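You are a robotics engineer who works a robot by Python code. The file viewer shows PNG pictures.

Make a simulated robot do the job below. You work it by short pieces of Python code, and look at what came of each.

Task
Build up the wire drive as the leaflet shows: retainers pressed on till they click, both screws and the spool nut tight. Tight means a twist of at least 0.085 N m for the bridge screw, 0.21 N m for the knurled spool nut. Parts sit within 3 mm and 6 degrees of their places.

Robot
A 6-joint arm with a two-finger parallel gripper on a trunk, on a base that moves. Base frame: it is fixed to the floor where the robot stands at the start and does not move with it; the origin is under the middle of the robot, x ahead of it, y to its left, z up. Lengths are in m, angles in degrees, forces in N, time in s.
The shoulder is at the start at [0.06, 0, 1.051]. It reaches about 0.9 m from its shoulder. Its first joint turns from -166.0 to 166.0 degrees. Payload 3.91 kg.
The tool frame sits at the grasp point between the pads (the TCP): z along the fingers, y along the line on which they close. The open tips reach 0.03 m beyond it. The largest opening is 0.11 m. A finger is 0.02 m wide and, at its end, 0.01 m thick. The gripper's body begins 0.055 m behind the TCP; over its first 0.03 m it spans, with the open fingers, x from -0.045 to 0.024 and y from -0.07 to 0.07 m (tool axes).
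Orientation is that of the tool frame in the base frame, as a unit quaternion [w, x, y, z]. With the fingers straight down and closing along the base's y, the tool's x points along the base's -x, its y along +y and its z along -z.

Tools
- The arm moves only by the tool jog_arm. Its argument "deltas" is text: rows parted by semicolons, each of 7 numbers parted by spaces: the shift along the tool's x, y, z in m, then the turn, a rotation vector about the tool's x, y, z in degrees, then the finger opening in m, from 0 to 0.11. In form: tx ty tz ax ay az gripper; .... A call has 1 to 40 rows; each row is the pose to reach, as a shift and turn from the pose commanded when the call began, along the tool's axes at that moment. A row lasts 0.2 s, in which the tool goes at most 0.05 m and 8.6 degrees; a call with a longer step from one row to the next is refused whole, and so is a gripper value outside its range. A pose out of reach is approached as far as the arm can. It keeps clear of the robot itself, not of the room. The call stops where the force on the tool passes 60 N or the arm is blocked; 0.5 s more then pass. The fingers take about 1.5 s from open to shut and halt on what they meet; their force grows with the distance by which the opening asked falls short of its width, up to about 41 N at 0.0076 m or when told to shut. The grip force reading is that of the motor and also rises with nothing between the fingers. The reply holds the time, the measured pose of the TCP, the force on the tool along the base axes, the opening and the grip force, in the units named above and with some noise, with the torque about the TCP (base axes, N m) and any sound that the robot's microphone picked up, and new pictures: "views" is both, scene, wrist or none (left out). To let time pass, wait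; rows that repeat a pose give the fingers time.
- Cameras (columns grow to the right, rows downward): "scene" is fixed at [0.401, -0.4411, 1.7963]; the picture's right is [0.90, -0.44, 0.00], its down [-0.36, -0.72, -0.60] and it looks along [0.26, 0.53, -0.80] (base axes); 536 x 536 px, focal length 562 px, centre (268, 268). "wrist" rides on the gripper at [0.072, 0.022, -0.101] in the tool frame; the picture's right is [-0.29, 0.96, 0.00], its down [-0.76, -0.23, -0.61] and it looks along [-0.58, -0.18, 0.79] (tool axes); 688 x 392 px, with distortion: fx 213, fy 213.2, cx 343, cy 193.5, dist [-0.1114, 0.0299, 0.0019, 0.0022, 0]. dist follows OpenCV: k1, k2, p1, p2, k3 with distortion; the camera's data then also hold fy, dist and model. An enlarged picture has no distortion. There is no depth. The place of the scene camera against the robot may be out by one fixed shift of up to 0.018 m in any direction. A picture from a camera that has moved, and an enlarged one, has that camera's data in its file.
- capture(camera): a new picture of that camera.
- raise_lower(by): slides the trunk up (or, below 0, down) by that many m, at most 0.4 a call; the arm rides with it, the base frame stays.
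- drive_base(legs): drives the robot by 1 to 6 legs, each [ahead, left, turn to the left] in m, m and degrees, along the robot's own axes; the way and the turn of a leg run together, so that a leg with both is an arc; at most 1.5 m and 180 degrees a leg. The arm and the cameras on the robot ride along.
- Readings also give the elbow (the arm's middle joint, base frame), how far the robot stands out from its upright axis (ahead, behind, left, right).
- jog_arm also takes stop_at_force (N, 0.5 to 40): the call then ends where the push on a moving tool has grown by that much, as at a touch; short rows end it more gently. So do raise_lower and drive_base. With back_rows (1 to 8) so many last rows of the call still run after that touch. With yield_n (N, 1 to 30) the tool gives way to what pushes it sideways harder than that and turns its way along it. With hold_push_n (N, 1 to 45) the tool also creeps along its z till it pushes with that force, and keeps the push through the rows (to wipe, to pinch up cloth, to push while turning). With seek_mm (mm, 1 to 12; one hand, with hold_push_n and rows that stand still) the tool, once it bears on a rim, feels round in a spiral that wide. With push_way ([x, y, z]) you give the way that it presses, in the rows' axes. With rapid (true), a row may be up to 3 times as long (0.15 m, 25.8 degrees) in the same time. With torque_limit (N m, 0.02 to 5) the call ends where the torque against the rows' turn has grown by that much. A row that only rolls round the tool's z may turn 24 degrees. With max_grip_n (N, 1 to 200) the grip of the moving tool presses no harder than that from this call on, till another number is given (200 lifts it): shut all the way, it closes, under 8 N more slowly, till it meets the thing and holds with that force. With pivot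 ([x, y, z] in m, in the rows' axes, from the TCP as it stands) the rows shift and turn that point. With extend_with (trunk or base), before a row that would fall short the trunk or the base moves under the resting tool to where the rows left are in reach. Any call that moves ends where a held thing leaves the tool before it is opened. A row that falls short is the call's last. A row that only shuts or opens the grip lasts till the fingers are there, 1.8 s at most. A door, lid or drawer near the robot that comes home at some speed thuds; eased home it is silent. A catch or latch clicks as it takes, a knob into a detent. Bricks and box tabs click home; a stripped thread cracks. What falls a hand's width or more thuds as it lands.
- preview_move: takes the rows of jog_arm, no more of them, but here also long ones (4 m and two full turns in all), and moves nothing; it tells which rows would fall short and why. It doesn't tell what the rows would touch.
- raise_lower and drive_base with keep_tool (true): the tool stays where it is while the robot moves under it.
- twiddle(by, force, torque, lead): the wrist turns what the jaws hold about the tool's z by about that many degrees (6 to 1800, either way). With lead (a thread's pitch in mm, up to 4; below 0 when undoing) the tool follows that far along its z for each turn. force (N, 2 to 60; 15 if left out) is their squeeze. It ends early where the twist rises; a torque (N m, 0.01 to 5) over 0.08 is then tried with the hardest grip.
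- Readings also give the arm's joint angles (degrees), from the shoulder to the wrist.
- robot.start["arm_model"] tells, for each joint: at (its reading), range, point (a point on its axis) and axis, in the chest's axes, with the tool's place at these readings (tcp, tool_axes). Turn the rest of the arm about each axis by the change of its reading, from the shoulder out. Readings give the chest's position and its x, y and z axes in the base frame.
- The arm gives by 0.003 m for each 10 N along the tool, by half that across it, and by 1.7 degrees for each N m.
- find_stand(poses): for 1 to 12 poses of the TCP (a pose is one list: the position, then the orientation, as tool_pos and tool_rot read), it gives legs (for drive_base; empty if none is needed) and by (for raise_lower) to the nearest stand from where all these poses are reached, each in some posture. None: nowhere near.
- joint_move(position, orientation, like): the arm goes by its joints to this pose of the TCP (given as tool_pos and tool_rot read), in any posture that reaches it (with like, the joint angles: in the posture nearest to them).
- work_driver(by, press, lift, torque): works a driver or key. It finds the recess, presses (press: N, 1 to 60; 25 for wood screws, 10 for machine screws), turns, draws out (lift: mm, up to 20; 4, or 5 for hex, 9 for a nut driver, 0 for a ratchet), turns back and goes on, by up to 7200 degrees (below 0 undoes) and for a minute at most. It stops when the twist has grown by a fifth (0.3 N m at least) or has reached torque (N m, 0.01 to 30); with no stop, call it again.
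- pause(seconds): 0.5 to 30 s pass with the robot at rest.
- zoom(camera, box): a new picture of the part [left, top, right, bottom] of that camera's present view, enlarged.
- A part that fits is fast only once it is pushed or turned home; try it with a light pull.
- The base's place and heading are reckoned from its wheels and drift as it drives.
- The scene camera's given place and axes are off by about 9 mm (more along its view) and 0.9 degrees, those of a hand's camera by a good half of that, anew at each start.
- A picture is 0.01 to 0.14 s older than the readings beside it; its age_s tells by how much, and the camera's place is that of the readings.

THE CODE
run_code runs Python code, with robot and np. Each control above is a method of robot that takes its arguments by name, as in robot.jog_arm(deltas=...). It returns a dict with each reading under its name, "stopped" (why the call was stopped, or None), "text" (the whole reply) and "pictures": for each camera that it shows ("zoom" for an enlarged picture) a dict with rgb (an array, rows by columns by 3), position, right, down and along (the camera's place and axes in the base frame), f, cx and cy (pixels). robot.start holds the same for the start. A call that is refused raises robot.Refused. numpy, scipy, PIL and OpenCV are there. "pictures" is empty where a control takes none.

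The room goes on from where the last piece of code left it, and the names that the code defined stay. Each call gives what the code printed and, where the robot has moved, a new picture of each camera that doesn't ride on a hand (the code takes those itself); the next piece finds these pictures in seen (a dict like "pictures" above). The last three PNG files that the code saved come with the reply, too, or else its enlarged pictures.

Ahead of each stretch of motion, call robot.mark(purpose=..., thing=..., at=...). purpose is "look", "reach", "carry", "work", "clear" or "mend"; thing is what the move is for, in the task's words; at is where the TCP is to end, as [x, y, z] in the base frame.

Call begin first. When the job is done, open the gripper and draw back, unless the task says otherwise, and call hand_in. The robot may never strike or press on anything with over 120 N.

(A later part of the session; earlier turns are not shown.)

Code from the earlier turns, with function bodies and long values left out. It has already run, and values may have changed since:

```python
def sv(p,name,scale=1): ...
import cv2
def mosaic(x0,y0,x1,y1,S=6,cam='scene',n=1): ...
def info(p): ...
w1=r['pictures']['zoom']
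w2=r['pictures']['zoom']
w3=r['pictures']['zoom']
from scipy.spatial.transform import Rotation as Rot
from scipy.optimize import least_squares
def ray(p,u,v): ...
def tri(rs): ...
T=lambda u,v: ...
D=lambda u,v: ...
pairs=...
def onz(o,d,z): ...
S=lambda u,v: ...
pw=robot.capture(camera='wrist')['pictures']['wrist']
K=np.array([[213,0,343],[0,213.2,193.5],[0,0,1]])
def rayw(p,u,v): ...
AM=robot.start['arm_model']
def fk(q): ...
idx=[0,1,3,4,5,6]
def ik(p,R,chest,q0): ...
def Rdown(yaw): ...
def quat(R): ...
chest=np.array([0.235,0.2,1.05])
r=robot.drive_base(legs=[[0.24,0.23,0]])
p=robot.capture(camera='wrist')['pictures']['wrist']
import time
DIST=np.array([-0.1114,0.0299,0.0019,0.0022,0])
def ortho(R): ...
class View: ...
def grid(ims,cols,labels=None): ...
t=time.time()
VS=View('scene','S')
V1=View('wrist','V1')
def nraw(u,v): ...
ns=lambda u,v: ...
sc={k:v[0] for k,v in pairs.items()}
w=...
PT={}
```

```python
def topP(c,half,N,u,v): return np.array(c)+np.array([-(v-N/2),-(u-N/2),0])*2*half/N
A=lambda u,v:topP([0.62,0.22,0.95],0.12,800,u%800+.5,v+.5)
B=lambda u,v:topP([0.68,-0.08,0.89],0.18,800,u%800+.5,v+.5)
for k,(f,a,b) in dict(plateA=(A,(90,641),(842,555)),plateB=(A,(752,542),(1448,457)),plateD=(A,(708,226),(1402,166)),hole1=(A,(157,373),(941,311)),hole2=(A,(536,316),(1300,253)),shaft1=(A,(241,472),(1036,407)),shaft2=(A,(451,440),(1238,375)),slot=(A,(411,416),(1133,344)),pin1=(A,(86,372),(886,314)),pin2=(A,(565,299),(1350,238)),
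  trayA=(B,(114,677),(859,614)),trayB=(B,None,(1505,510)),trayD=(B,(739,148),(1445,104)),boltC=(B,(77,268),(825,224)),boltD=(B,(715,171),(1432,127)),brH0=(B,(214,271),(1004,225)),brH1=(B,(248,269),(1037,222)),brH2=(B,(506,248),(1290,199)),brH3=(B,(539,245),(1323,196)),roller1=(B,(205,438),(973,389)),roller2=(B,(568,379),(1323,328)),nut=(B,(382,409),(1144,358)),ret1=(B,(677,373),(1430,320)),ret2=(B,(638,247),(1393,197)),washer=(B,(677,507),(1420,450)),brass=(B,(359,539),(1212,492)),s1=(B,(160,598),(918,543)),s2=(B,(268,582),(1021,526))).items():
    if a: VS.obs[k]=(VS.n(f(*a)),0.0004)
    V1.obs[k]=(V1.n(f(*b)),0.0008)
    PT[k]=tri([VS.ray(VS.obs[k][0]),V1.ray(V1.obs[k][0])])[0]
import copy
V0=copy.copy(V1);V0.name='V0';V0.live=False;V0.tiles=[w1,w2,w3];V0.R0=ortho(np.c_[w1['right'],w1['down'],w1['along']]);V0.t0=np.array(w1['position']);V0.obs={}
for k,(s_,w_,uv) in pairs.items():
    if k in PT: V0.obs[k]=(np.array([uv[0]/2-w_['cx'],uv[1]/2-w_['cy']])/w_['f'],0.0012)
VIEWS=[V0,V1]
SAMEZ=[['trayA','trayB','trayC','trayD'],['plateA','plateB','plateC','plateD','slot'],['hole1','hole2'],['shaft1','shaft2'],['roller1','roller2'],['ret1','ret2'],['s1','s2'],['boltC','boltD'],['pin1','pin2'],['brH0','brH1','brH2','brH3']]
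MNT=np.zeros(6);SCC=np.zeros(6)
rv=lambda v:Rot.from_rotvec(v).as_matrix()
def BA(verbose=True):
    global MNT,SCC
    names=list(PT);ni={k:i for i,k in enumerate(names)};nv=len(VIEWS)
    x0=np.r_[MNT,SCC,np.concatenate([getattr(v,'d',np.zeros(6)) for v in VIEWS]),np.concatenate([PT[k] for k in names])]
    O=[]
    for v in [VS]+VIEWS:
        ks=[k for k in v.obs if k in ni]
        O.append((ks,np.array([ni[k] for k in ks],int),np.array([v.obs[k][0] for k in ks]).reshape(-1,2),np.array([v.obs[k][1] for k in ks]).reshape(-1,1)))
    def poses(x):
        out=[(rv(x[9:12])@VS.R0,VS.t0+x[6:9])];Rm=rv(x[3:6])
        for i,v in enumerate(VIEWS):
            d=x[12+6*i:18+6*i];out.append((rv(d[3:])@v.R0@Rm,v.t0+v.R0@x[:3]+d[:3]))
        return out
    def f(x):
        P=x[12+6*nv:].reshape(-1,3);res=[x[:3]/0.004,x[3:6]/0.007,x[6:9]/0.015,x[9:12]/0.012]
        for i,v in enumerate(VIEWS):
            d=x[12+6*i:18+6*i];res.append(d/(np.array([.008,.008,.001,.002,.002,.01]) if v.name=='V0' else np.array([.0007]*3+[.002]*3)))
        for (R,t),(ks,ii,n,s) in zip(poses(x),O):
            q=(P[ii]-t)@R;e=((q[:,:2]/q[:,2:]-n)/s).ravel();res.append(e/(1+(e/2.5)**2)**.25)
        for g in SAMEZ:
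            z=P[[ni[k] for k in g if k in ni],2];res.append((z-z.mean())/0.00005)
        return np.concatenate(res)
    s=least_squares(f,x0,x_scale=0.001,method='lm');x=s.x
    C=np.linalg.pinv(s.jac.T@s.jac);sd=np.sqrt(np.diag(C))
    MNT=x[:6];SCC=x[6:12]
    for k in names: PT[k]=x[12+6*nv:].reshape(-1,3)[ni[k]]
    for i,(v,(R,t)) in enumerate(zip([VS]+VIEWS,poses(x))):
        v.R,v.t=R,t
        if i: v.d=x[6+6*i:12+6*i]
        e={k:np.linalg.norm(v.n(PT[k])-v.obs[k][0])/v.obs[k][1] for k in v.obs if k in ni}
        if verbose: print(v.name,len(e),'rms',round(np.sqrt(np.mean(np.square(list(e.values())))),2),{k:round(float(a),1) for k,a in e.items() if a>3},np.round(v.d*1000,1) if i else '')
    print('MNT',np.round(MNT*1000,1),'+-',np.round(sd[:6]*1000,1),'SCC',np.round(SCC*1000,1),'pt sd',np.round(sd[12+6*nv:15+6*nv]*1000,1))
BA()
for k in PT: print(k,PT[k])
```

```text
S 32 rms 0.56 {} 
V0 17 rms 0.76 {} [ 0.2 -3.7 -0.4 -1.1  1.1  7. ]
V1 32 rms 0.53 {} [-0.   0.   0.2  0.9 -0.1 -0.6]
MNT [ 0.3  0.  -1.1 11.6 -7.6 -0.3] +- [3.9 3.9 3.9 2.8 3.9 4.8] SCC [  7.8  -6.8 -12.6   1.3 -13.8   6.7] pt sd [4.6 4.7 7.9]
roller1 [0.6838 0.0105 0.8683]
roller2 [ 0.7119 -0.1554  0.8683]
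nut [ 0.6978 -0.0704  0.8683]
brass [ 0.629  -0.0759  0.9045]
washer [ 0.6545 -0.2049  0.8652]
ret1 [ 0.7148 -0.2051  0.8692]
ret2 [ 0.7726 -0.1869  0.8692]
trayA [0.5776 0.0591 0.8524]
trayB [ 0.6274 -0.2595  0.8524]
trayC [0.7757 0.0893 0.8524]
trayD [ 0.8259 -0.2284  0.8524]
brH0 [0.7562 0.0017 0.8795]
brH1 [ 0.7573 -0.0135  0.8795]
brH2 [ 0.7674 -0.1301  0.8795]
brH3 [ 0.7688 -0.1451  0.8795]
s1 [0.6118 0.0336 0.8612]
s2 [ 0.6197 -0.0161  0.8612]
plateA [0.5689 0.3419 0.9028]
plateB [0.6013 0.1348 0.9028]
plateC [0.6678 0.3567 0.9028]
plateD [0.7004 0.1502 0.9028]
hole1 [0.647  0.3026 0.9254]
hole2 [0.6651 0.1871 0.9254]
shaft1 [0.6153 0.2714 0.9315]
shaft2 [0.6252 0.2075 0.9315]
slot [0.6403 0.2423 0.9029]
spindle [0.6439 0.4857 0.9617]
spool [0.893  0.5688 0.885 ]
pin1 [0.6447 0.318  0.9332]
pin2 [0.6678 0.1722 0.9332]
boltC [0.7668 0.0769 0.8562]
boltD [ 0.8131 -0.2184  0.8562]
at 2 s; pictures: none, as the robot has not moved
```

```python
from scipy.spatial.transform import Slerp
CMD=[np.array([0.6408,0.1987,1.1961]),Rdown(180.05)];GRIP=0.11;LOG=[]
def Rq(q): return Rot.from_quat([q[1],q[2],q[3],q[0]]).as_matrix()
def mkrows(poses):
    p0,R0=CMD
    return '; '.join(' '.join('%.5f'%a for a in np.r_[R0.T@(np.array(p)-p0),np.degrees(Rot.from_matrix(R0.T@R).as_rotvec()),g]) for p,R,g in poses)
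def rep(r,full=False):
    global LAST
    LAST=r;p=np.array(r['tool_pos']);R=Rq(r['tool_rot']);LOG.append((CMD[0].copy(),CMD[1].copy(),{k:v for k,v in r.items() if k!='pictures'}))
    skip=('clock','tool_','contact_f','wrist_t','grip_w','grasp_f','joint a','elbow','trunk t','robot x','stands','chest')
    print('t',r['clock'],'pos',p,'meas-cmd',np.round((p-CMD[0])*1000,1),np.round(np.degrees(Rot.from_matrix(R@CMD[1].T).as_rotvec()),2),'F',r['contact_force'],'T',r['wrist_torque'],'w',r['grip_width'],'gf',r['grasp_force'],'stop',r['stopped'])
    for l in r['text'].split('\n'):
        if full or not l.startswith(skip): print('   ',l)
def jog(poses,**kw):
    global CMD,GRIP
    r=robot.jog_arm(deltas=mkrows(poses),**kw)
    CMD=[np.array(poses[-1][0],float),poses[-1][1]];GRIP=poses[-1][2]
    rep(r)
    if r['stopped'] or 'hold_push_n' in kw or 'yield_n' in kw:
        CMD[0]=np.array(r['tool_pos'])
        if np.degrees(Rot.from_matrix(Rq(r['tool_rot'])@CMD[1].T).magnitude())>0.8: CMD[1]=Rq(r['tool_rot'])
    return r
def path(wps,R=None,g=None,v=0.04,w=7.5,rad=0.03,rspan=(0,1),gspan=(0,1)):
    P=[CMD[0]]+[np.array(a,float) for a in wps];R=CMD[1] if R is None else R;g=GRIP if g is None else g
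    pts=[P[0]]
    for i in range(1,len(P)-1):
        a,b,c=P[i-1:i+2];la,lc=np.linalg.norm(b-a),np.linalg.norm(c-b)
        s=b+(a-b)/la*min(rad,la*.5);e=b+(c-b)/lc*min(rad,lc*.5)
        pts+=[(1-t)**2*s+2*t*(1-t)*b+t*t*e for t in np.linspace(0,1,12)]
    pts=np.array(pts+[P[-1]]);L=np.r_[0,np.cumsum(np.linalg.norm(np.diff(pts,axis=0),axis=1)+1e-9)]
    dR=Rot.from_matrix(CMD[1].T@R).as_rotvec();ang=np.degrees(np.linalg.norm(dR))
    m=max(L[-1]/v,ang/w/(rspan[1]-rspan[0]),1e-6)
    st=np.ones(int(np.ceil(m))) if m<2 else np.r_[.35,.7,np.ones(max(0,int(np.ceil(m-2.05)))),.7,.3]
    out=[]
    for s in np.cumsum(st)/st.sum():
        p=np.array([np.interp(s*L[-1],L,pts[:,k]) for k in range(3)])
        out.append((p,CMD[1]@rv(dR*np.clip((s-rspan[0])/(rspan[1]-rspan[0]),0,1)),g if s>gspan[0] else GRIP))
    return out
def mark(pu,th,at): robot.mark(purpose=pu,thing=th,at=[round(float(a),4) for a in at])
YAW=98.9
tgt=[0.684,0.0105,0.945]
ps=path([tgt],Rdown(YAW),0.062)
print(len(ps),robot.preview_move(deltas=mkrows(ps))['text'])
# keep enlarged pictures of this view for later measuring
for k in PT: V1.top(PT[k],0.02,40)
V1.top(PT['spool'],0.07,40);V1.top(PT['spindle'],0.05,40);V1.top([0.96,0.25,0.84],0.07,40);VS.top([0.96,0.25,0.84],0.07,40)
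for k in PT: VS.top(PT[k],0.03,40)
VS.top(PT['spool'],0.07,40);VS.look(PT['spindle'],0.06,40)
V1.live=False;VS.live=False
mark('reach','first roller',tgt)
r=jog(ps)
V2=View('wrist','V2');sv(V2.raw,'a.png',2)
ks=list(PT)
sv(grid([V2.top(PT[k],0.025,200) for k in ks],8,ks),'b.png')
```

```text
13 every row is in reach
t 5.7 pos [0.6851 0.0095 0.9454] meas-cmd [ 1.1 -1.   0.4] [ 0.    0.   -0.14] F [0.5, 0.4, 0.6] T [-0.04, 0.0, 0.02] w 0.0618 gf 0.1 stop None
    joints allow a turn about the tool's z of: [120.0, -220.0]
at 6 s; pictures: scene, a.png, b.png
```

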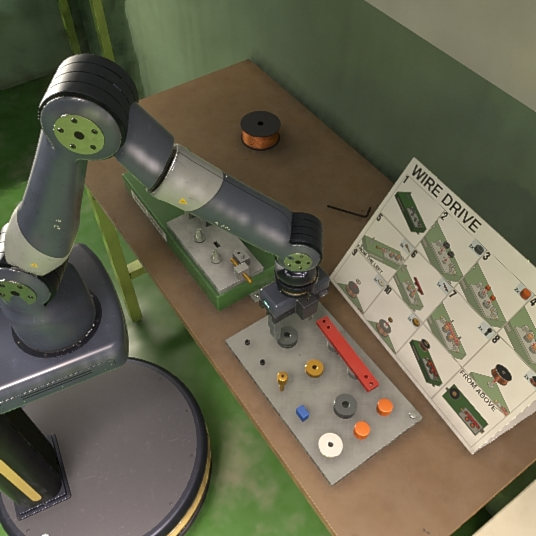

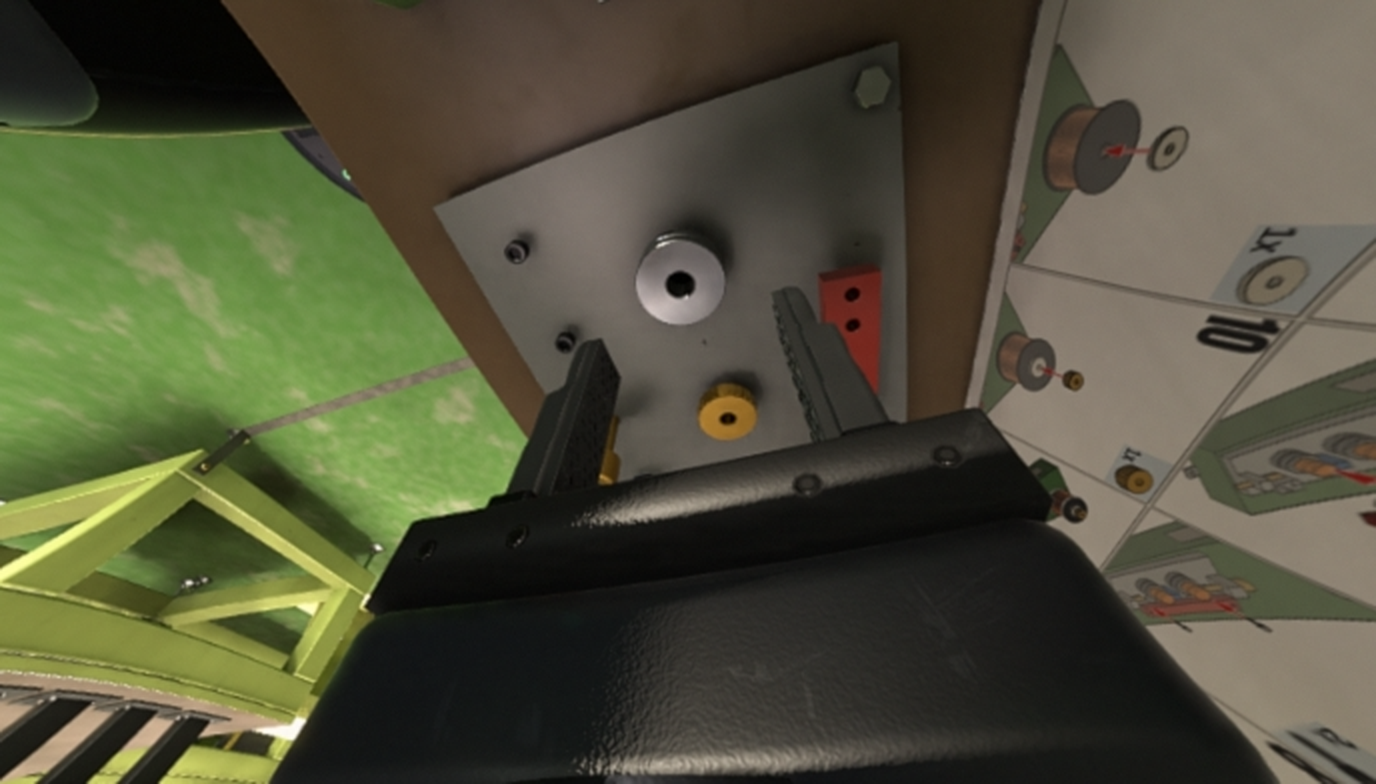

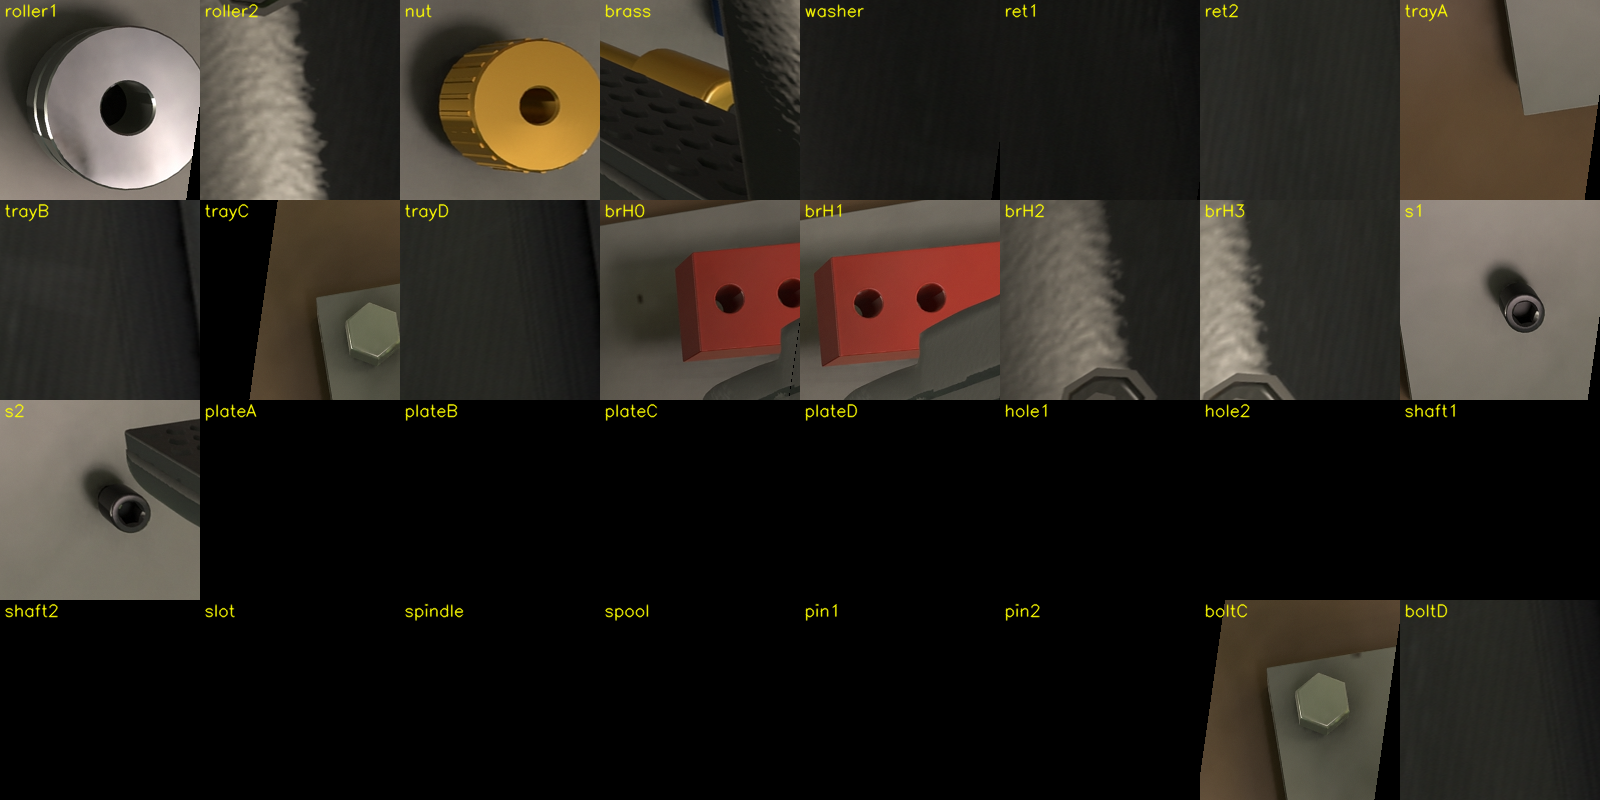

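```python
for k,(u,v) in dict(roller1=(128,108),nut=(540,105),trayA=(1524,115),trayC=(316,297),brH0=(730,299),brH1=(931,298),s1=(1525,314),s2=(131,513),boltC=(1323,699)).items():
    V2.obs[k]=(V2.n(topP(PT[k],0.025,200,u%200+.5,v%200+.5)),0.001)
VIEWS.append(V2);BA()
from scipy import ndimage as ndi
def circ(r,n=48,a0=0,a1=360):
    a=np.radians(np.linspace(a0,a1,n,endpoint=False));N=np.c_[np.cos(a),np.sin(a)];return np.c_[N*r*1e-3,N]
def seg(p,q,n=16):
    p=np.array(p,float);q=np.array(q,float);d=(q-p)/np.linalg.norm(q-p);t=np.linspace(.08,.92,n)[:,None]
    return np.c_[(p+t*(q-p))*1e-3,np.tile([-d[1],d[0]],(n,1))]
def rot2(T,deg):
    R=rv([0,0,np.radians(deg)])[:2,:2];return np.c_[T[:,:2]@R.T,T[:,2:]@R.T]
def corner(sa,sb,L=10,yaw=8.9): return rot2(np.r_[seg((0,0),(sa*L,0)),seg((0,0),(0,sb*L))],yaw)
def rect(a,b,yaw=8.9):
    c=[(a/2,b/2),(-a/2,b/2),(-a/2,-b/2),(a/2,-b/2)];return rot2(np.concatenate([seg(c[i],c[i-1],12) for i in range(4)]),yaw)
def match(v,c,T,search=0.0015,scales=(1,)):
    half=np.abs(T[:,:2]).max()*max(scales)+search+0.0015;res=0.0001;N=int(2*half/res);half=N*res/2
    im=v.top(c,half,N).astype(np.float32);bad=ndi.binary_dilation(im.sum(2)==0,iterations=6)
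    g=cv2.GaussianBlur(np.sqrt(im+8),(0,0),1.2)
    gx=-np.gradient(g,axis=0);gy=-np.gradient(g,axis=1);gx[bad]=0;gy[bad]=0;m=int(search/res);best=None
    for s in scales:
        Sx=np.zeros((2*m+1,2*m+1))
        for x,y,nx,ny in T:
            ctr=(float(N/2-.5-s*y/res),float(N/2-.5-s*x/res))
            a=cv2.getRectSubPix(gx,(2*m+1,2*m+1),ctr);b=cv2.getRectSubPix(gy,(2*m+1,2*m+1),ctr)
            Sx+=np.maximum(np.linalg.norm(a*nx+b*ny,axis=2)-0.7*np.linalg.norm(-a*ny+b*nx,axis=2),0)**.7
        Sx=cv2.GaussianBlur(Sx/len(T),(0,0),0.7)
        if best is None or Sx.max()>best[0].max(): best=(Sx,s)
    Sx,s=best;i,j=np.unravel_index(Sx.argmax(),Sx.shape);di=dj=0;edge=not(0<i<2*m and 0<j<2*m)
    if not edge:
        di=.5*(Sx[i-1,j]-Sx[i+1,j])/(Sx[i-1,j]-2*Sx[i,j]+Sx[i+1,j]);dj=.5*(Sx[i,j-1]-Sx[i,j+1])/(Sx[i,j-1]-2*Sx[i,j]+Sx[i,j+1])
    d=np.array([-(i+di-m)*res,-(j+dj-m)*res,0])
    o=cv2.resize(np.clip(im*(150/max(60,np.percentile(im,85))),0,255).astype(np.uint8),(200,200),interpolation=cv2.INTER_AREA)
    for x,y,_,_ in T[::2]: cv2.circle(o,(int(16*(99.5-(s*y+d[1])/half*100)),int(16*(99.5-(s*x+d[0])/half*100))),12,(0,255,255),-1,cv2.LINE_AA,4)
    return np.array(c)+d,(0 if edge else Sx.max()),s,o
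TP=dict(roller1=circ(6.9),roller2=circ(6.9),nut=circ(5),brass=circ(3),washer=circ(4.6),ret1=circ(12),ret2=circ(12),trayA=corner(1,-1),trayB=corner(1,1),trayC=corner(-1,-1),trayD=corner(-1,1),plateA=corner(1,-1),plateB=corner(1,1),plateC=corner(-1,-1),plateD=corner(-1,1),s1=circ(4.7),s2=circ(4.7),hole1=circ(3.3),hole2=circ(3.3),shaft1=circ(3.7),shaft2=circ(3.7),slot=rect(9,17),spool=circ(8.5),spindle=circ(4),pin1=circ(2.2),pin2=circ(2.2),**{f'brH{i}':circ(3.6) for i in range(4)})
def detect(v,ks,fn,search=0.0012,scales=(1,),store=True,sig=None):
    ims=[];lab=[]
    for k in ks:
        P,sc_,s,o=match(v,PT[k],TP[k],search,scales)
        ims.append(o);lab.append('%s %.2f'%(k,sc_)+(' x%.2f'%s if len(scales)>1 else ' %.1f %.1f'%tuple((P-PT[k])[:2]*1000)))
        if store and sc_>0: v.obs[k]=(v.n(P),sig or (0.00015 if v.cam=='scene' else 0.0005))
    if fn: sv(grid(ims,min(8,len(ims)),lab),fn)
scs=np.arange(.88,1.13,.02)
detect(VS,list(TP),'a.png',0.0015,scs,False);detect(V1,list(TP),'b.png',0.0015,scs,False);detect(V2,[k for k in TP if k in V2.obs],'c.png',0.0015,scs,False)
```

```text
S 32 rms 0.66 {} 
V0 17 rms 0.81 {} [ 3.9  0.2 -0.5 -0.9  1.   6. ]
V1 32 rms 0.6 {} [-0.1 -0.1  0.4  0.9 -0.  -1.4]
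V2 9 rms 0.27 {} [ 0.   0.1 -0.2 -0.1  0.3  0.8]
MNT [-2.3 -1.5 -2.8  9.8 -7.6 -0. ] +- [1.2 2.6 3.2 2.3 3.8 4.7] SCC [  6.4   3.  -18.7   0.2 -14.6   5.5] pt sd [1.2 1.2 4.2]
at 6 s; pictures: a.png, b.png, c.png
```

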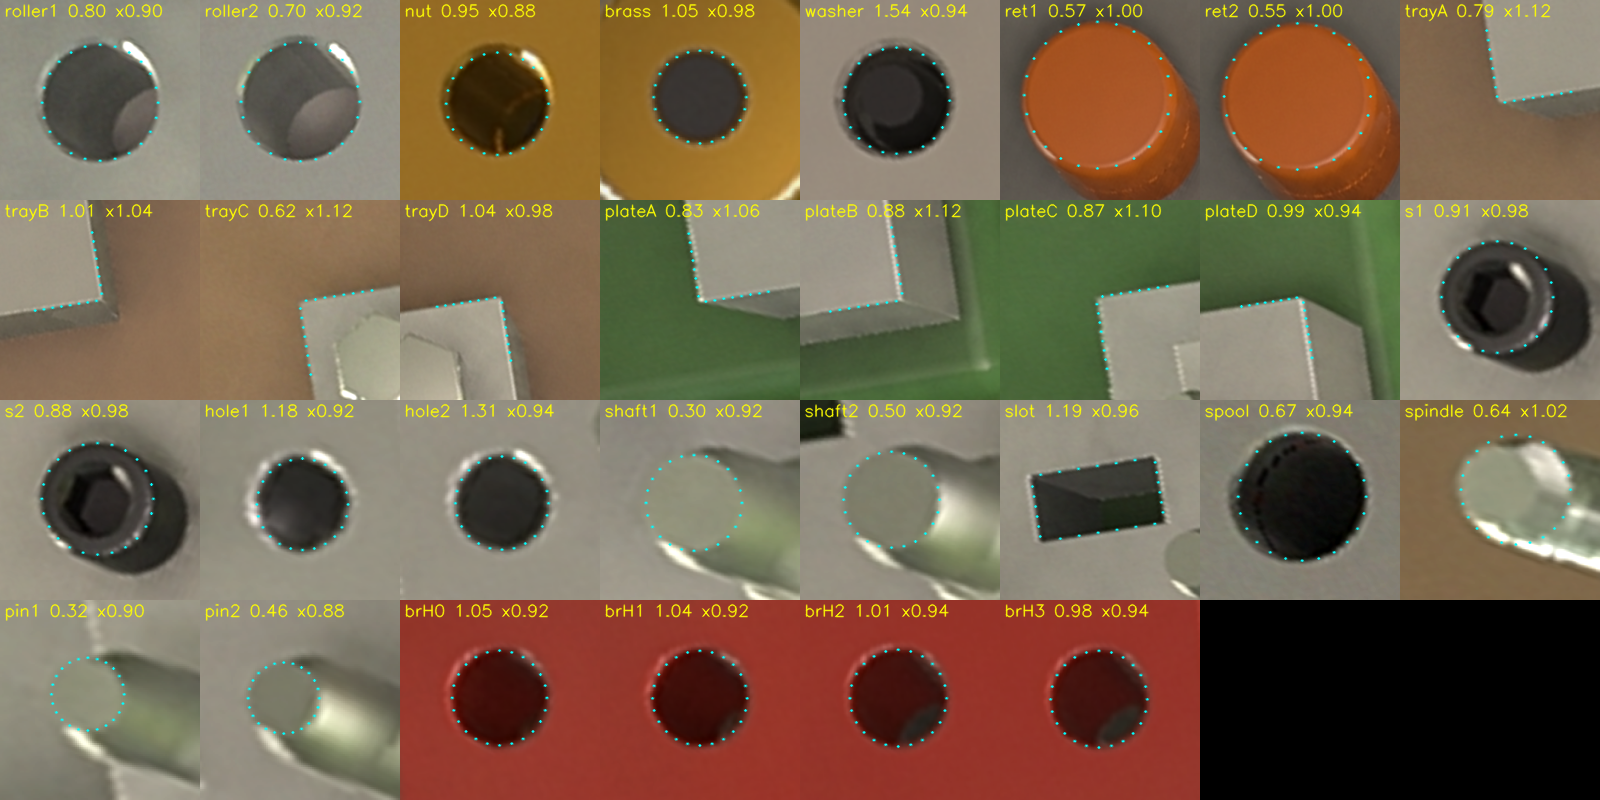

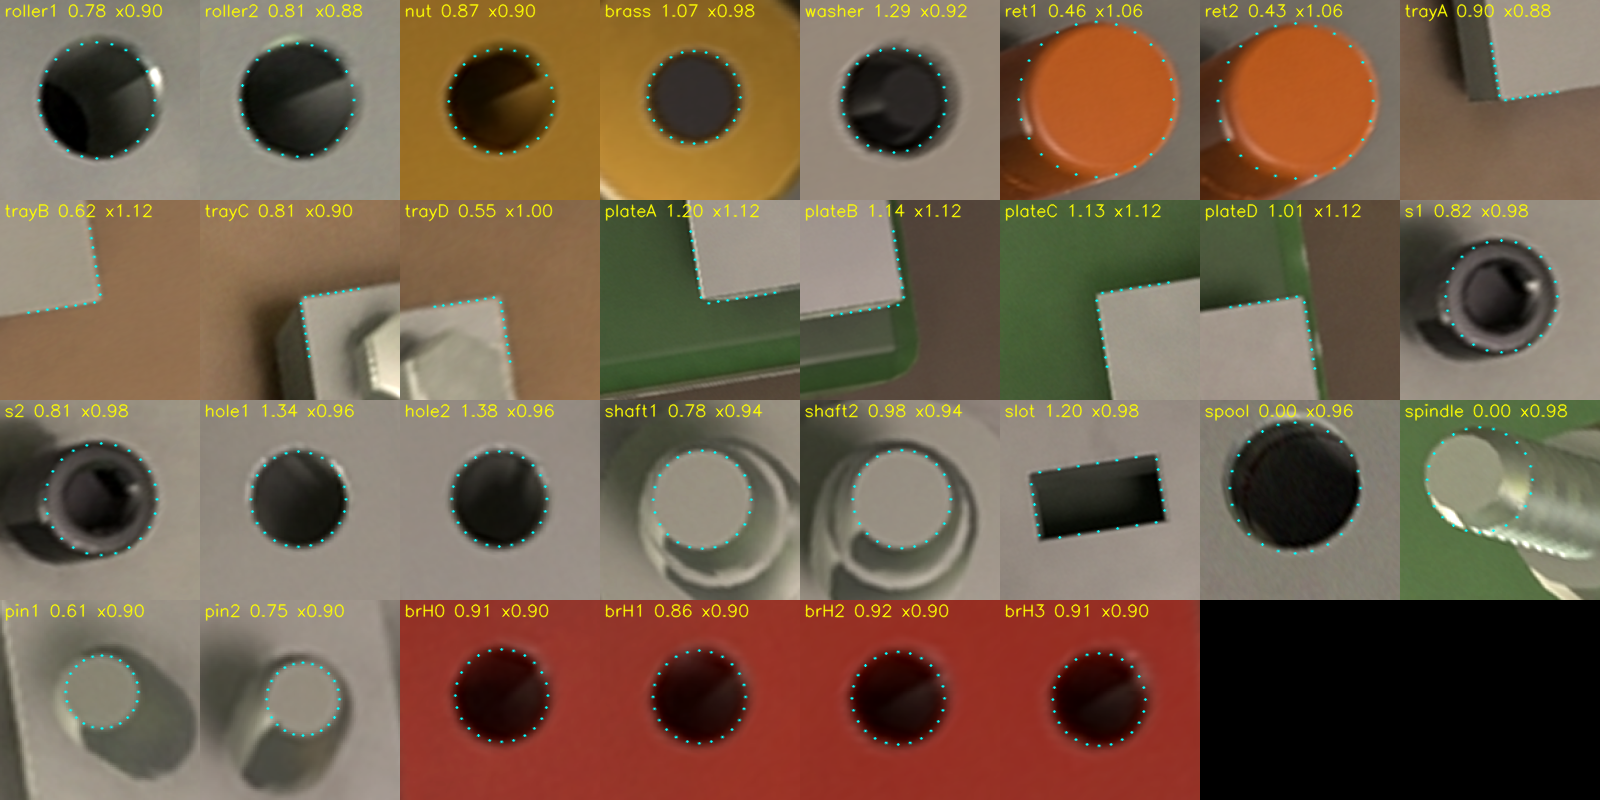

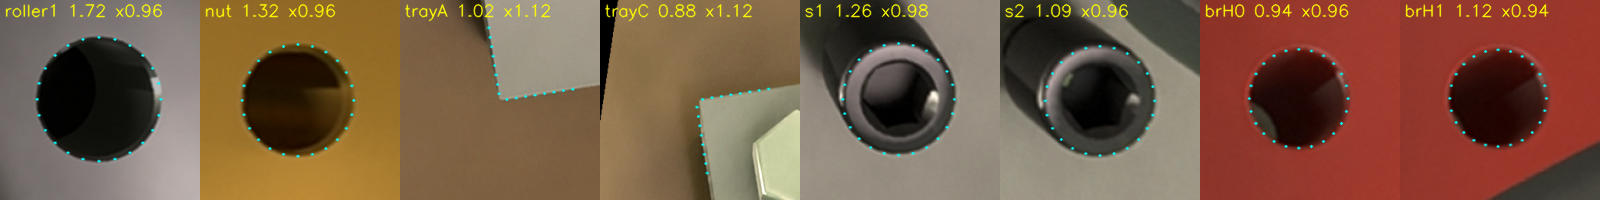

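```python
TP.update(roller1=np.r_[circ(6.65),circ(19.5)],roller2=np.r_[circ(6.65),circ(19.5)],nut=np.r_[circ(4.8),circ(15.4)],brass=circ(2.95),washer=np.r_[circ(4.7),circ(19.5)],s1=circ(4.55),s2=circ(4.55),hole1=circ(3.15),hole2=circ(3.15),shaft1=circ(3.45),shaft2=circ(3.45),slot=rect(8.8,16.6),spool=np.r_[circ(8.5),circ(49.5)],spindle=circ(2.9),pin1=circ(2),pin2=circ(2),ret1=circ(11.8),ret2=circ(11.8),**{f'brH{i}':circ(3.4) for i in range(4)})
big=['roller1','roller2','nut','washer','spool']
for v in (VS,V1,V2):
    for k in big:
        if k in v.obs:
            P,sc_,s,o=match(v,PT[k],TP[k][48:],0.002,np.arange(.95,1.06,.005));print(v.name,k,round(sc_,2),'r',round(s*np.linalg.norm(TP[k][48,:2])*1000,2),(P-PT[k])*1000)
# nominal camera mount in the tool frame
RTC=ortho(Rdown(180).T@V0.R0); 
a_=np.array([-0.072,-0.022,0]);a_/=np.linalg.norm(a_);th=np.arctan2(0.6073,0.7945)
al=a_*np.sin(th)+np.array([0,0,np.cos(th)]);rt=np.array([a_[1],-a_[0],0]);RTC=np.c_[rt,np.cross(al,rt),al];print(RTC.T)
TTC=np.array([0.072,0.022,-0.101])
def toolnom(v):
    R=v.R0@RTC.T;return v.t0-R@TTC,R
def tool(v):
    R=v.R@rv(MNT[3:]).T@RTC.T;return v.t-R@(TTC+RTC@MNT[:3]),R
print(toolnom(V2),LAST['tool_pos'],tool(V2))
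p,R=tool(V2)
S2=View('scene','S2');S2.R,S2.t=VS.R,VS.t
ims=[V2.top(p+R@[0,s*.031,.03],0.02,600,R[:,1],-R[:,0]) for s in(-1,1)]
sv((np.clip(grid(ims,2)/255*2,0,1)**.8*255).astype(np.uint8),'a.png')
sv(S2.look(p+R@[0,0,0],0.09,900),'b.png')
```

```text
S roller1 0.49 r 19.89 [-0.1264 -0.0272  0.    ]
S roller2 0.43 r 19.3 [0.1701 0.0418 0.    ]
S nut 0.72 r 15.32 [0.0427 0.202  0.    ]
S washer 0.98 r 19.79 [-0.077   0.2138  0.    ]
S spool 0.35 r 50.24 [-0.5647 -0.9474  0.    ]
V1 roller1 0.45 r 19.5 [ 0.353  -0.2568  0.    ]
V1 roller2 0.37 r 19.4 [ 0.1698 -0.2192  0.    ]
V1 nut 0.51 r 15.32 [0.0609 0.0838 0.    ]
V1 washer 0.82 r 19.89 [-0.1925  0.5913  0.    ]
V1 spool 0.49 r 49.75 [1.8459 0.5032 0.    ]
V2 roller1 1.39 r 19.3 [0.1018 0.1364 0.    ]
V2 nut 0.99 r 15.4 [-0.037   0.2239  0.    ]
[[-0.2922  0.9564  0.    ]
 [-0.7598 -0.2322 -0.6073]
 [-0.5808 -0.1775  0.7945]]
(array([0.685 , 0.0075, 0.9474]), array([[-0.1544,  0.988 , -0.0006],
       [ 0.988 ,  0.1544, -0.0007],
       [-0.0006, -0.0007, -1.    ]])) [0.6851, 0.0095, 0.9454] (array([0.6851, 0.0075, 0.9472]), array([[-0.1552,  0.9879, -0.0008],
       [ 0.9879,  0.1552, -0.0008],
       [-0.0007, -0.001 , -1.    ]]))
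at 6 s; pictures: a.png, b.png
```

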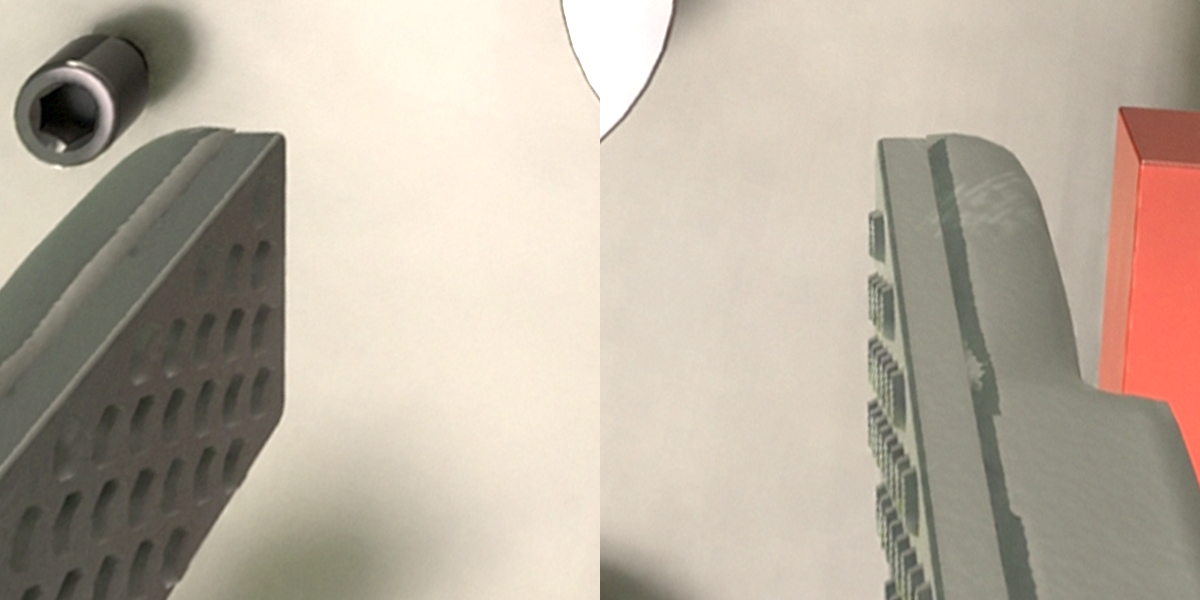

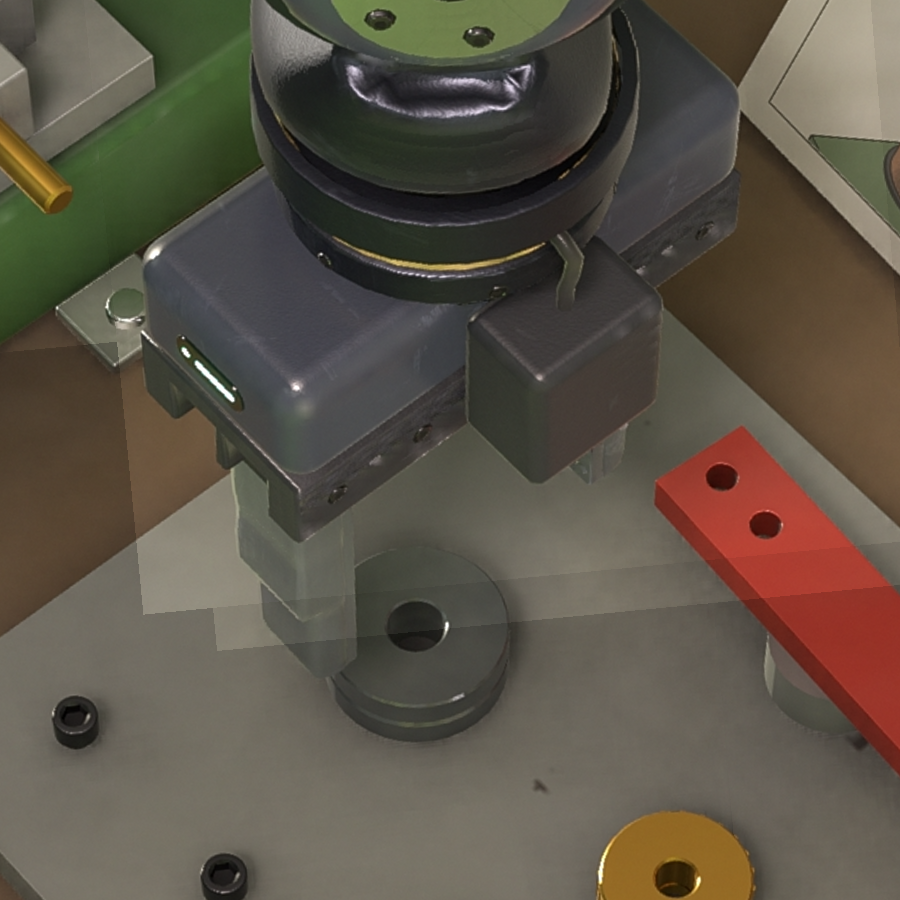

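```python
p,R=tool(V2)
def ft(v,s,w,u,vv): 
    p,R=tool(v);return v.n(p+R@[-(vv+.5-300)*0.04/600,s*w/2+(u%600+.5-300)*0.04/600,.03])
FO=[(+1,-1,0.062,ft(V2,-1,.062,285,132),0.0007),(-1,-1,0.062,ft(V2,-1,.062,285,414),0.0012),(+1,+1,0.062,ft(V2,1,.062,877,138),0.0007)]
p,R=tool(V0)
ims=[V0.top(p+R@[0,s*.055,.03],0.02,600,R[:,1],-R[:,0]) for s in(-1,1)]
sv(grid(ims,2),'a.png')
for k in ('roller1','roller2'): TP[k]=np.r_[circ(6.65),circ(19.35)]
TP['washer']=np.r_[circ(4.7),circ(19.8)]
ks=[k for k in TP if k not in('ret1','ret2')]
detect(VS,ks,'b.png',0.0015);detect(V1,ks,None,0.0015);detect(V1,['spool','spindle'],'c.png',0.003);detect(V2,[k for k in ks if k in V2.obs],None,0.001,sig=0.0007)
print(fk(LAST['joint angles'])[0]+LAST['chest position'],LAST['chest position'],LAST['robot x, y, heading'],LAST['trunk travel left (down, up)'])
```

```text
[0.6852 0.0089 0.9456] [0.2462, 0.2274, 1.0501] [0.2448, 0.2266, 0.1] [-0.491, 0.099]
at 6 s; pictures: a.png, b.png, c.png
```

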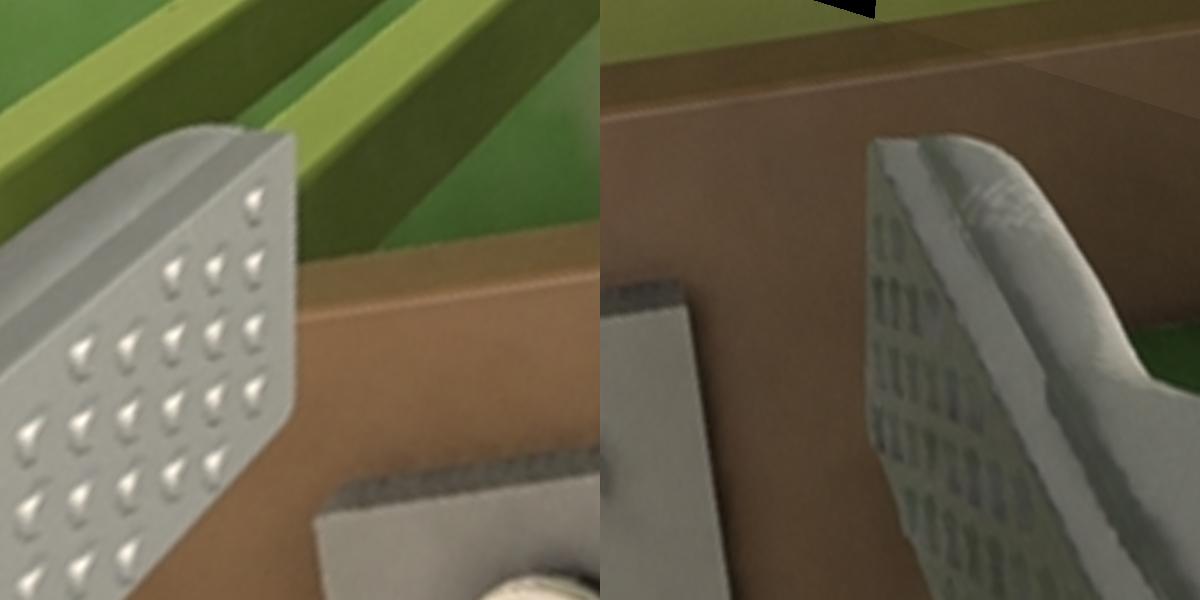

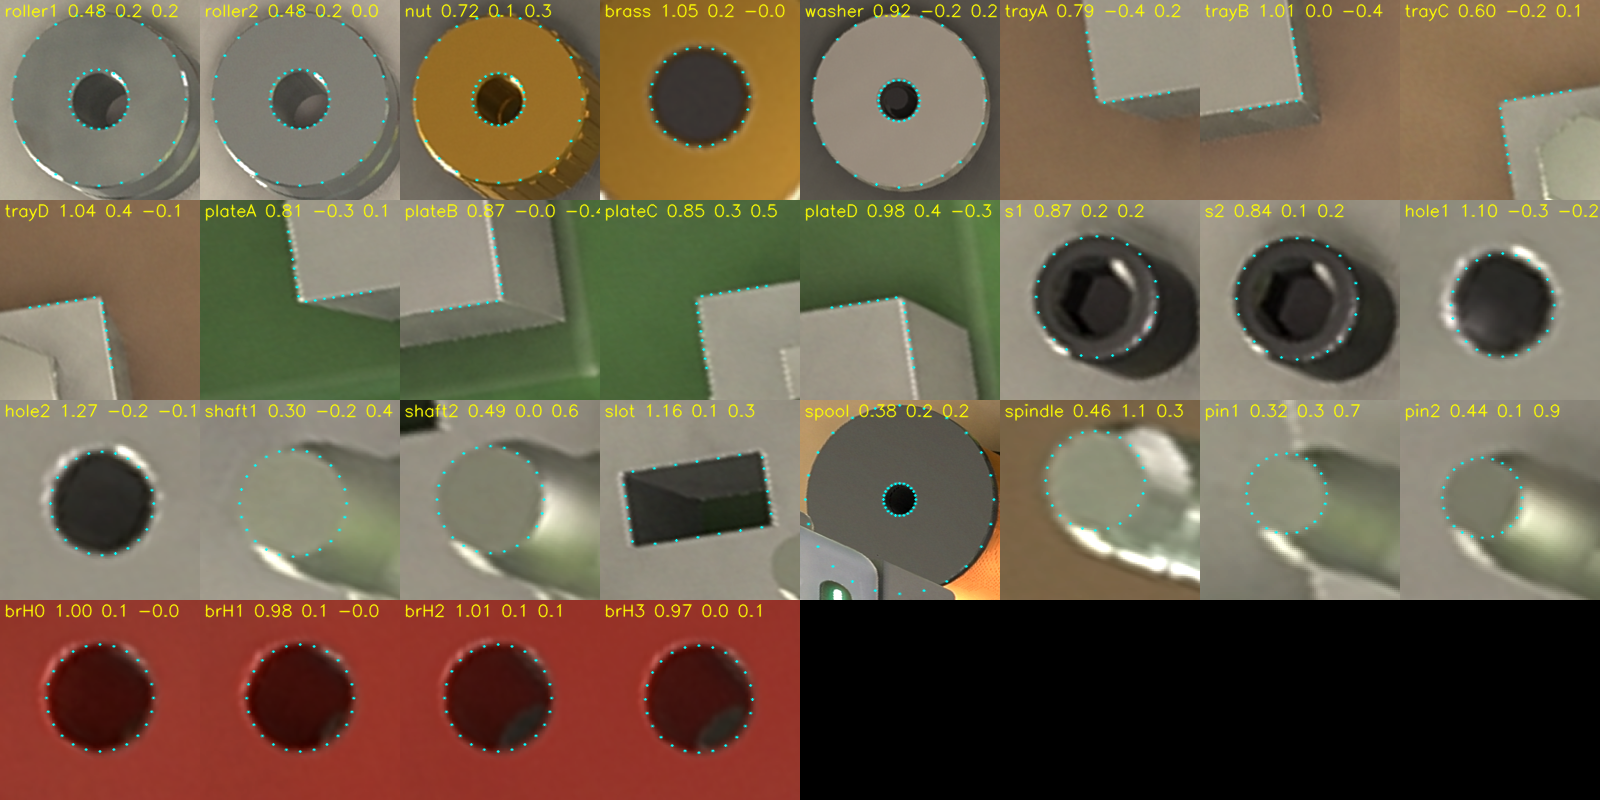

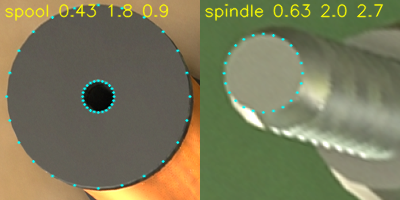

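```python
FO+=[(+1,-1,0.11,ft(V0,-1,.11,296,132),0.001),(-1,-1,0.11,ft(V0,-1,.11,296,412),0.0015),(+1,+1,0.11,ft(V0,1,.11,872,138),0.001)]
def setprior(v,p,R): v.R0=R@RTC;v.t0=p+R@TTC
def meanR(Rs): return ortho(sum(Rs))
setprior(V1,np.array([0.6408,0.1987,1.1961]),Rdown(180.05))
setprior(V2,np.array([0.6845,0.0092,0.9457]),Rdown(98.85))
FX=np.array([0.0095,0.0005,0.03])
def BA(verbose=True,nlast=3):
    global MNT,SCC,FX
    names=list(PT);ni={k:i for i,k in enumerate(names)};nv=len(VIEWS)
    x0=np.r_[MNT,SCC,np.concatenate([getattr(v,'d',np.zeros(6)) for v in VIEWS]),np.concatenate([PT[k] for k in names]),FX]
    O=[];P0=np.array([PT[k] for k in names])
    for v in [VS]+VIEWS:
        ks=[k for k in v.obs if k in ni]
        O.append((ks,np.array([ni[k] for k in ks],int),np.array([v.obs[k][0] for k in ks]).reshape(-1,2),np.array([v.obs[k][1] for k in ks]).reshape(-1,1)))
    SG=np.array([[.008,.008,.001,.002,.002,.01] if v.name=='V0' else getattr(v,'sig',[.0006]*3+[.0015]*3) for v in VIEWS])
    Fs=np.array([a[:3] for a in FO]);Fn=np.array([a[3] for a in FO]);Fg=np.array([[a[4]] for a in FO])
    def poses(x):
        D=x[12:12+6*nv].reshape(-1,6);Rs=rv(np.r_[[x[9:12],x[3:6]],D[:,3:]])
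        return [(Rs[0]@VS.R0,VS.t0+x[6:9])]+[(Rs[2+i]@v.R0@Rs[1],v.t0+v.R0@x[:3]+D[i,:3]) for i,v in enumerate(VIEWS)]
    def f(x):
        P=x[12+6*nv:-3].reshape(-1,3);res=[x[:3]/0.004,x[3:6]/0.007,x[6:9]/0.015,x[9:12]/0.012,x[12:12+6*nv]/SG.ravel(),(x[-3:]-[.0095,.0004,.03])/[.001,.0005,.0006]]
        for (R,t),(ks,ii,n,s) in zip(poses(x),O):
            q=(P[ii]-t)@R;e=((q[:,:2]/q[:,2:]-n)/s).ravel();res.append(e/(1+(e/2.5)**2)**.25)
        q=(np.c_[Fs[:,0]*x[-3],Fs[:,1]*(Fs[:,2]/2+x[-2]),np.full(len(Fs),x[-1])]-TTC-RTC@x[:3])@(RTC@rv(x[3:6]));res.append(((q[:,:2]/q[:,2:]-Fn)/Fg).ravel())
        for g in SAMEZ:
            z=P[[ni[k] for k in g if k in ni],2];res.append((z-z.mean())/0.00005)
        return np.concatenate(res)
    s=least_squares(f,x0,x_scale=0.001,method='lm',max_nfev=12*len(x0));x=s.x
    sd=np.sqrt(np.diag(np.linalg.pinv(s.jac.T@s.jac)))
    MNT=x[:6];SCC=x[6:12];FX=x[-3:]
    for k in names: PT[k]=x[12+6*nv:-3].reshape(-1,3)[ni[k]]
    for i,(v,(R,t)) in enumerate(zip([VS]+VIEWS,poses(x))):
        v.R,v.t=R,t
        if i: v.d=x[6+6*i:12+6*i]
        e={k:np.linalg.norm(v.n(PT[k])-v.obs[k][0])/v.obs[k][1] for k in v.obs if k in ni}
        if verbose and (i==0 or i>nv-nlast): print(v.name,len(e),'rms',round(np.sqrt(np.mean(np.square(list(e.values())))),2),{k:round(float(a),1) for k,a in e.items() if a>3.5},np.round(v.d*1000,1) if i else '')
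    print('MNT',np.round(MNT*1000,1),'+-',np.round(sd[:6]*1000,1),'SCC',np.round(SCC*1000,1),'FX',FX*1000,'pt sd',np.round(sd[12+6*nv:15+6*nv]*1000,1))
for v in (VS,V1):
    for k in v.obs:
        if k[:4] in('tray','plat'): v.obs[k]=(v.obs[k][0],v.obs[k][1]*1.5)
BA()
for k in PT: print(k,PT[k])
print(tool(V2)[0],CMD[0])
for a,b in [('shaft1','shaft2'),('hole1','hole2'),('brH1','brH2'),('pin1','pin2'),('brH0','brH3'),('plateA','plateB'),('plateC','plateD'),('plateA','plateC'),('trayA','trayB'),('trayC','trayD'),('trayA','trayC')]:
    d=PT[a]-PT[b];print(a,b,round(np.linalg.norm(d)*1000,2),round(np.degrees(np.arctan2(d[1],d[0])),2))
```

```text
S 32 rms 0.52 {} 
V0 17 rms 0.92 {} [ 2.6  0.4 -0.4  0.   0.9  4.7]
V1 32 rms 0.54 {} [-0.3  0.1  0.1  0.4  0.4 -0.7]
V2 9 rms 0.42 {} [ 0.3 -0.1  0.1 -0.2 -0.2  0.3]
MNT [-0.4 -0.5 -5.4  8.  -8.8 -3.9] +- [0.3 0.5 0.8 1.7 1.8 1.3] SCC [  4.2   2.  -13.2  -0.7 -17.4   7.2] FX [ 9.5841  0.4208 30.069 ] pt sd [0.6 0.7 1.3]
roller1 [0.6807 0.0133 0.8769]
roller2 [ 0.7088 -0.1509  0.8769]
nut [ 0.6947 -0.0666  0.8768]
brass [ 0.6266 -0.072   0.912 ]
washer [ 0.6517 -0.1998  0.8736]
ret1 [ 0.7117 -0.2001  0.8776]
ret2 [ 0.7689 -0.182   0.8776]
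trayA [0.5752 0.0612 0.8607]
trayB [ 0.6252 -0.2544  0.8607]
trayC [0.7722 0.0925 0.8606]
trayD [ 0.8224 -0.2233  0.8607]
brH0 [0.7524 0.0046 0.8878]
brH1 [ 0.7536 -0.0102  0.8878]
brH2 [ 0.7638 -0.1256  0.8878]
brH3 [ 0.765  -0.1406  0.8878]
s1 [0.6094 0.0362 0.8697]
s2 [ 0.6172 -0.0131  0.8697]
plateA [0.5659 0.3404 0.9109]
plateB [0.5984 0.1357 0.9109]
plateC [0.6647 0.356  0.9109]
plateD [0.6972 0.1512 0.9109]
hole1 [0.6435 0.3023 0.9327]
hole2 [0.6617 0.1881 0.9327]
shaft1 [0.612  0.271  0.9398]
shaft2 [0.622  0.2081 0.9398]
slot [0.6373 0.2428 0.9109]
spindle [0.6432 0.49   0.963 ]
spool [0.8876 0.5661 0.8932]
pin1 [0.6412 0.317  0.9419]
pin2 [0.664  0.1733 0.9419]
boltC [0.7628 0.0784 0.8649]
boltD [ 0.8091 -0.2133  0.8649]
[0.6848 0.0091 0.9458] [0.684  0.0105 0.945 ]
shaft1 shaft2 63.68 99.04
hole1 hole2 115.62 99.05
brH1 brH2 115.84 95.02
pin1 pin2 145.42 99.02
brH0 brH3 145.79 94.98
plateA plateB 207.3 99.02
plateC plateD 207.38 99.02
plateA plateC 100.01 -171.01
trayA trayB 319.47 99.0
trayC trayD 319.79 99.03
trayA trayC 199.45 -170.95
at 6 s; pictures: none, as the robot has not moved
```

```python
YAW=99.02;ea=np.array([np.cos(np.radians(9.02)),np.sin(np.radians(9.02)),0]);eb=np.array([-ea[1],ea[0],0]);ez=np.array([0,0,1.])
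def at(k,z): return np.r_[PT[k][:2] if isinstance(k,str) else k[:2],z]
def sync(v,rot=False):
    p,R=tool(v);print('sync',np.round((p-CMD[0])*1000,2),np.round(np.degrees(Rot.from_matrix(R@CMD[1].T).as_rotvec()),2));CMD[0]=p
    if rot: CMD[1]=R
def newview(name):
    for v in ALLV: v.live=False
    v=View('wrist',name);p,R=toolnom(v);ALLV.append(v);v.cmd=(CMD[0].copy(),CMD[1].copy())
    setprior(v,(p+np.array(LAST['tool_pos']))/2,meanR([R,Rq(LAST['tool_rot'])]));v.sig=[.0008]*3+[.0018]*3
    v.R=CMD[1]@RTC@rv(MNT[3:]);v.t=CMD[0]+CMD[1]@(TTC+RTC@MNT[:3]);return v
def sview():
    v=View('scene');v.R,v.t=VS.R,VS.t;return v
ALLV=[V2]
sync(V2);V2.live=False
g=at('roller1',0.8935)
mark('reach','first roller',g)
ps=path([at('roller1',0.92),g],Rdown(YAW),0.054,v=0.02)
r=jog(ps+[(g,Rdown(YAW),0.0)])
V3=newview('V3');sv(V3.raw,'a.png',2)
detect(V3,['roller1','trayA','trayC','s1','s2','brH0','brH1'],'b.png',0.002)
```

```text
sync [ 0.8  -1.4   0.82] [-0.01 -0.01 -0.03]
t 7.9 pos [0.6796 0.014  0.8923] meas-cmd [-1.1  0.7 -1.2] [ 0.    0.   -0.26] F [-0.4, 0.5, -0.4] T [-0.01, -0.01, -0.01] w 0.0002 gf 21.8 stop None
    joints allow a turn about the tool's z of: [120.0, -220.0]
at 8 s; pictures: scene, a.png, b.png
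```

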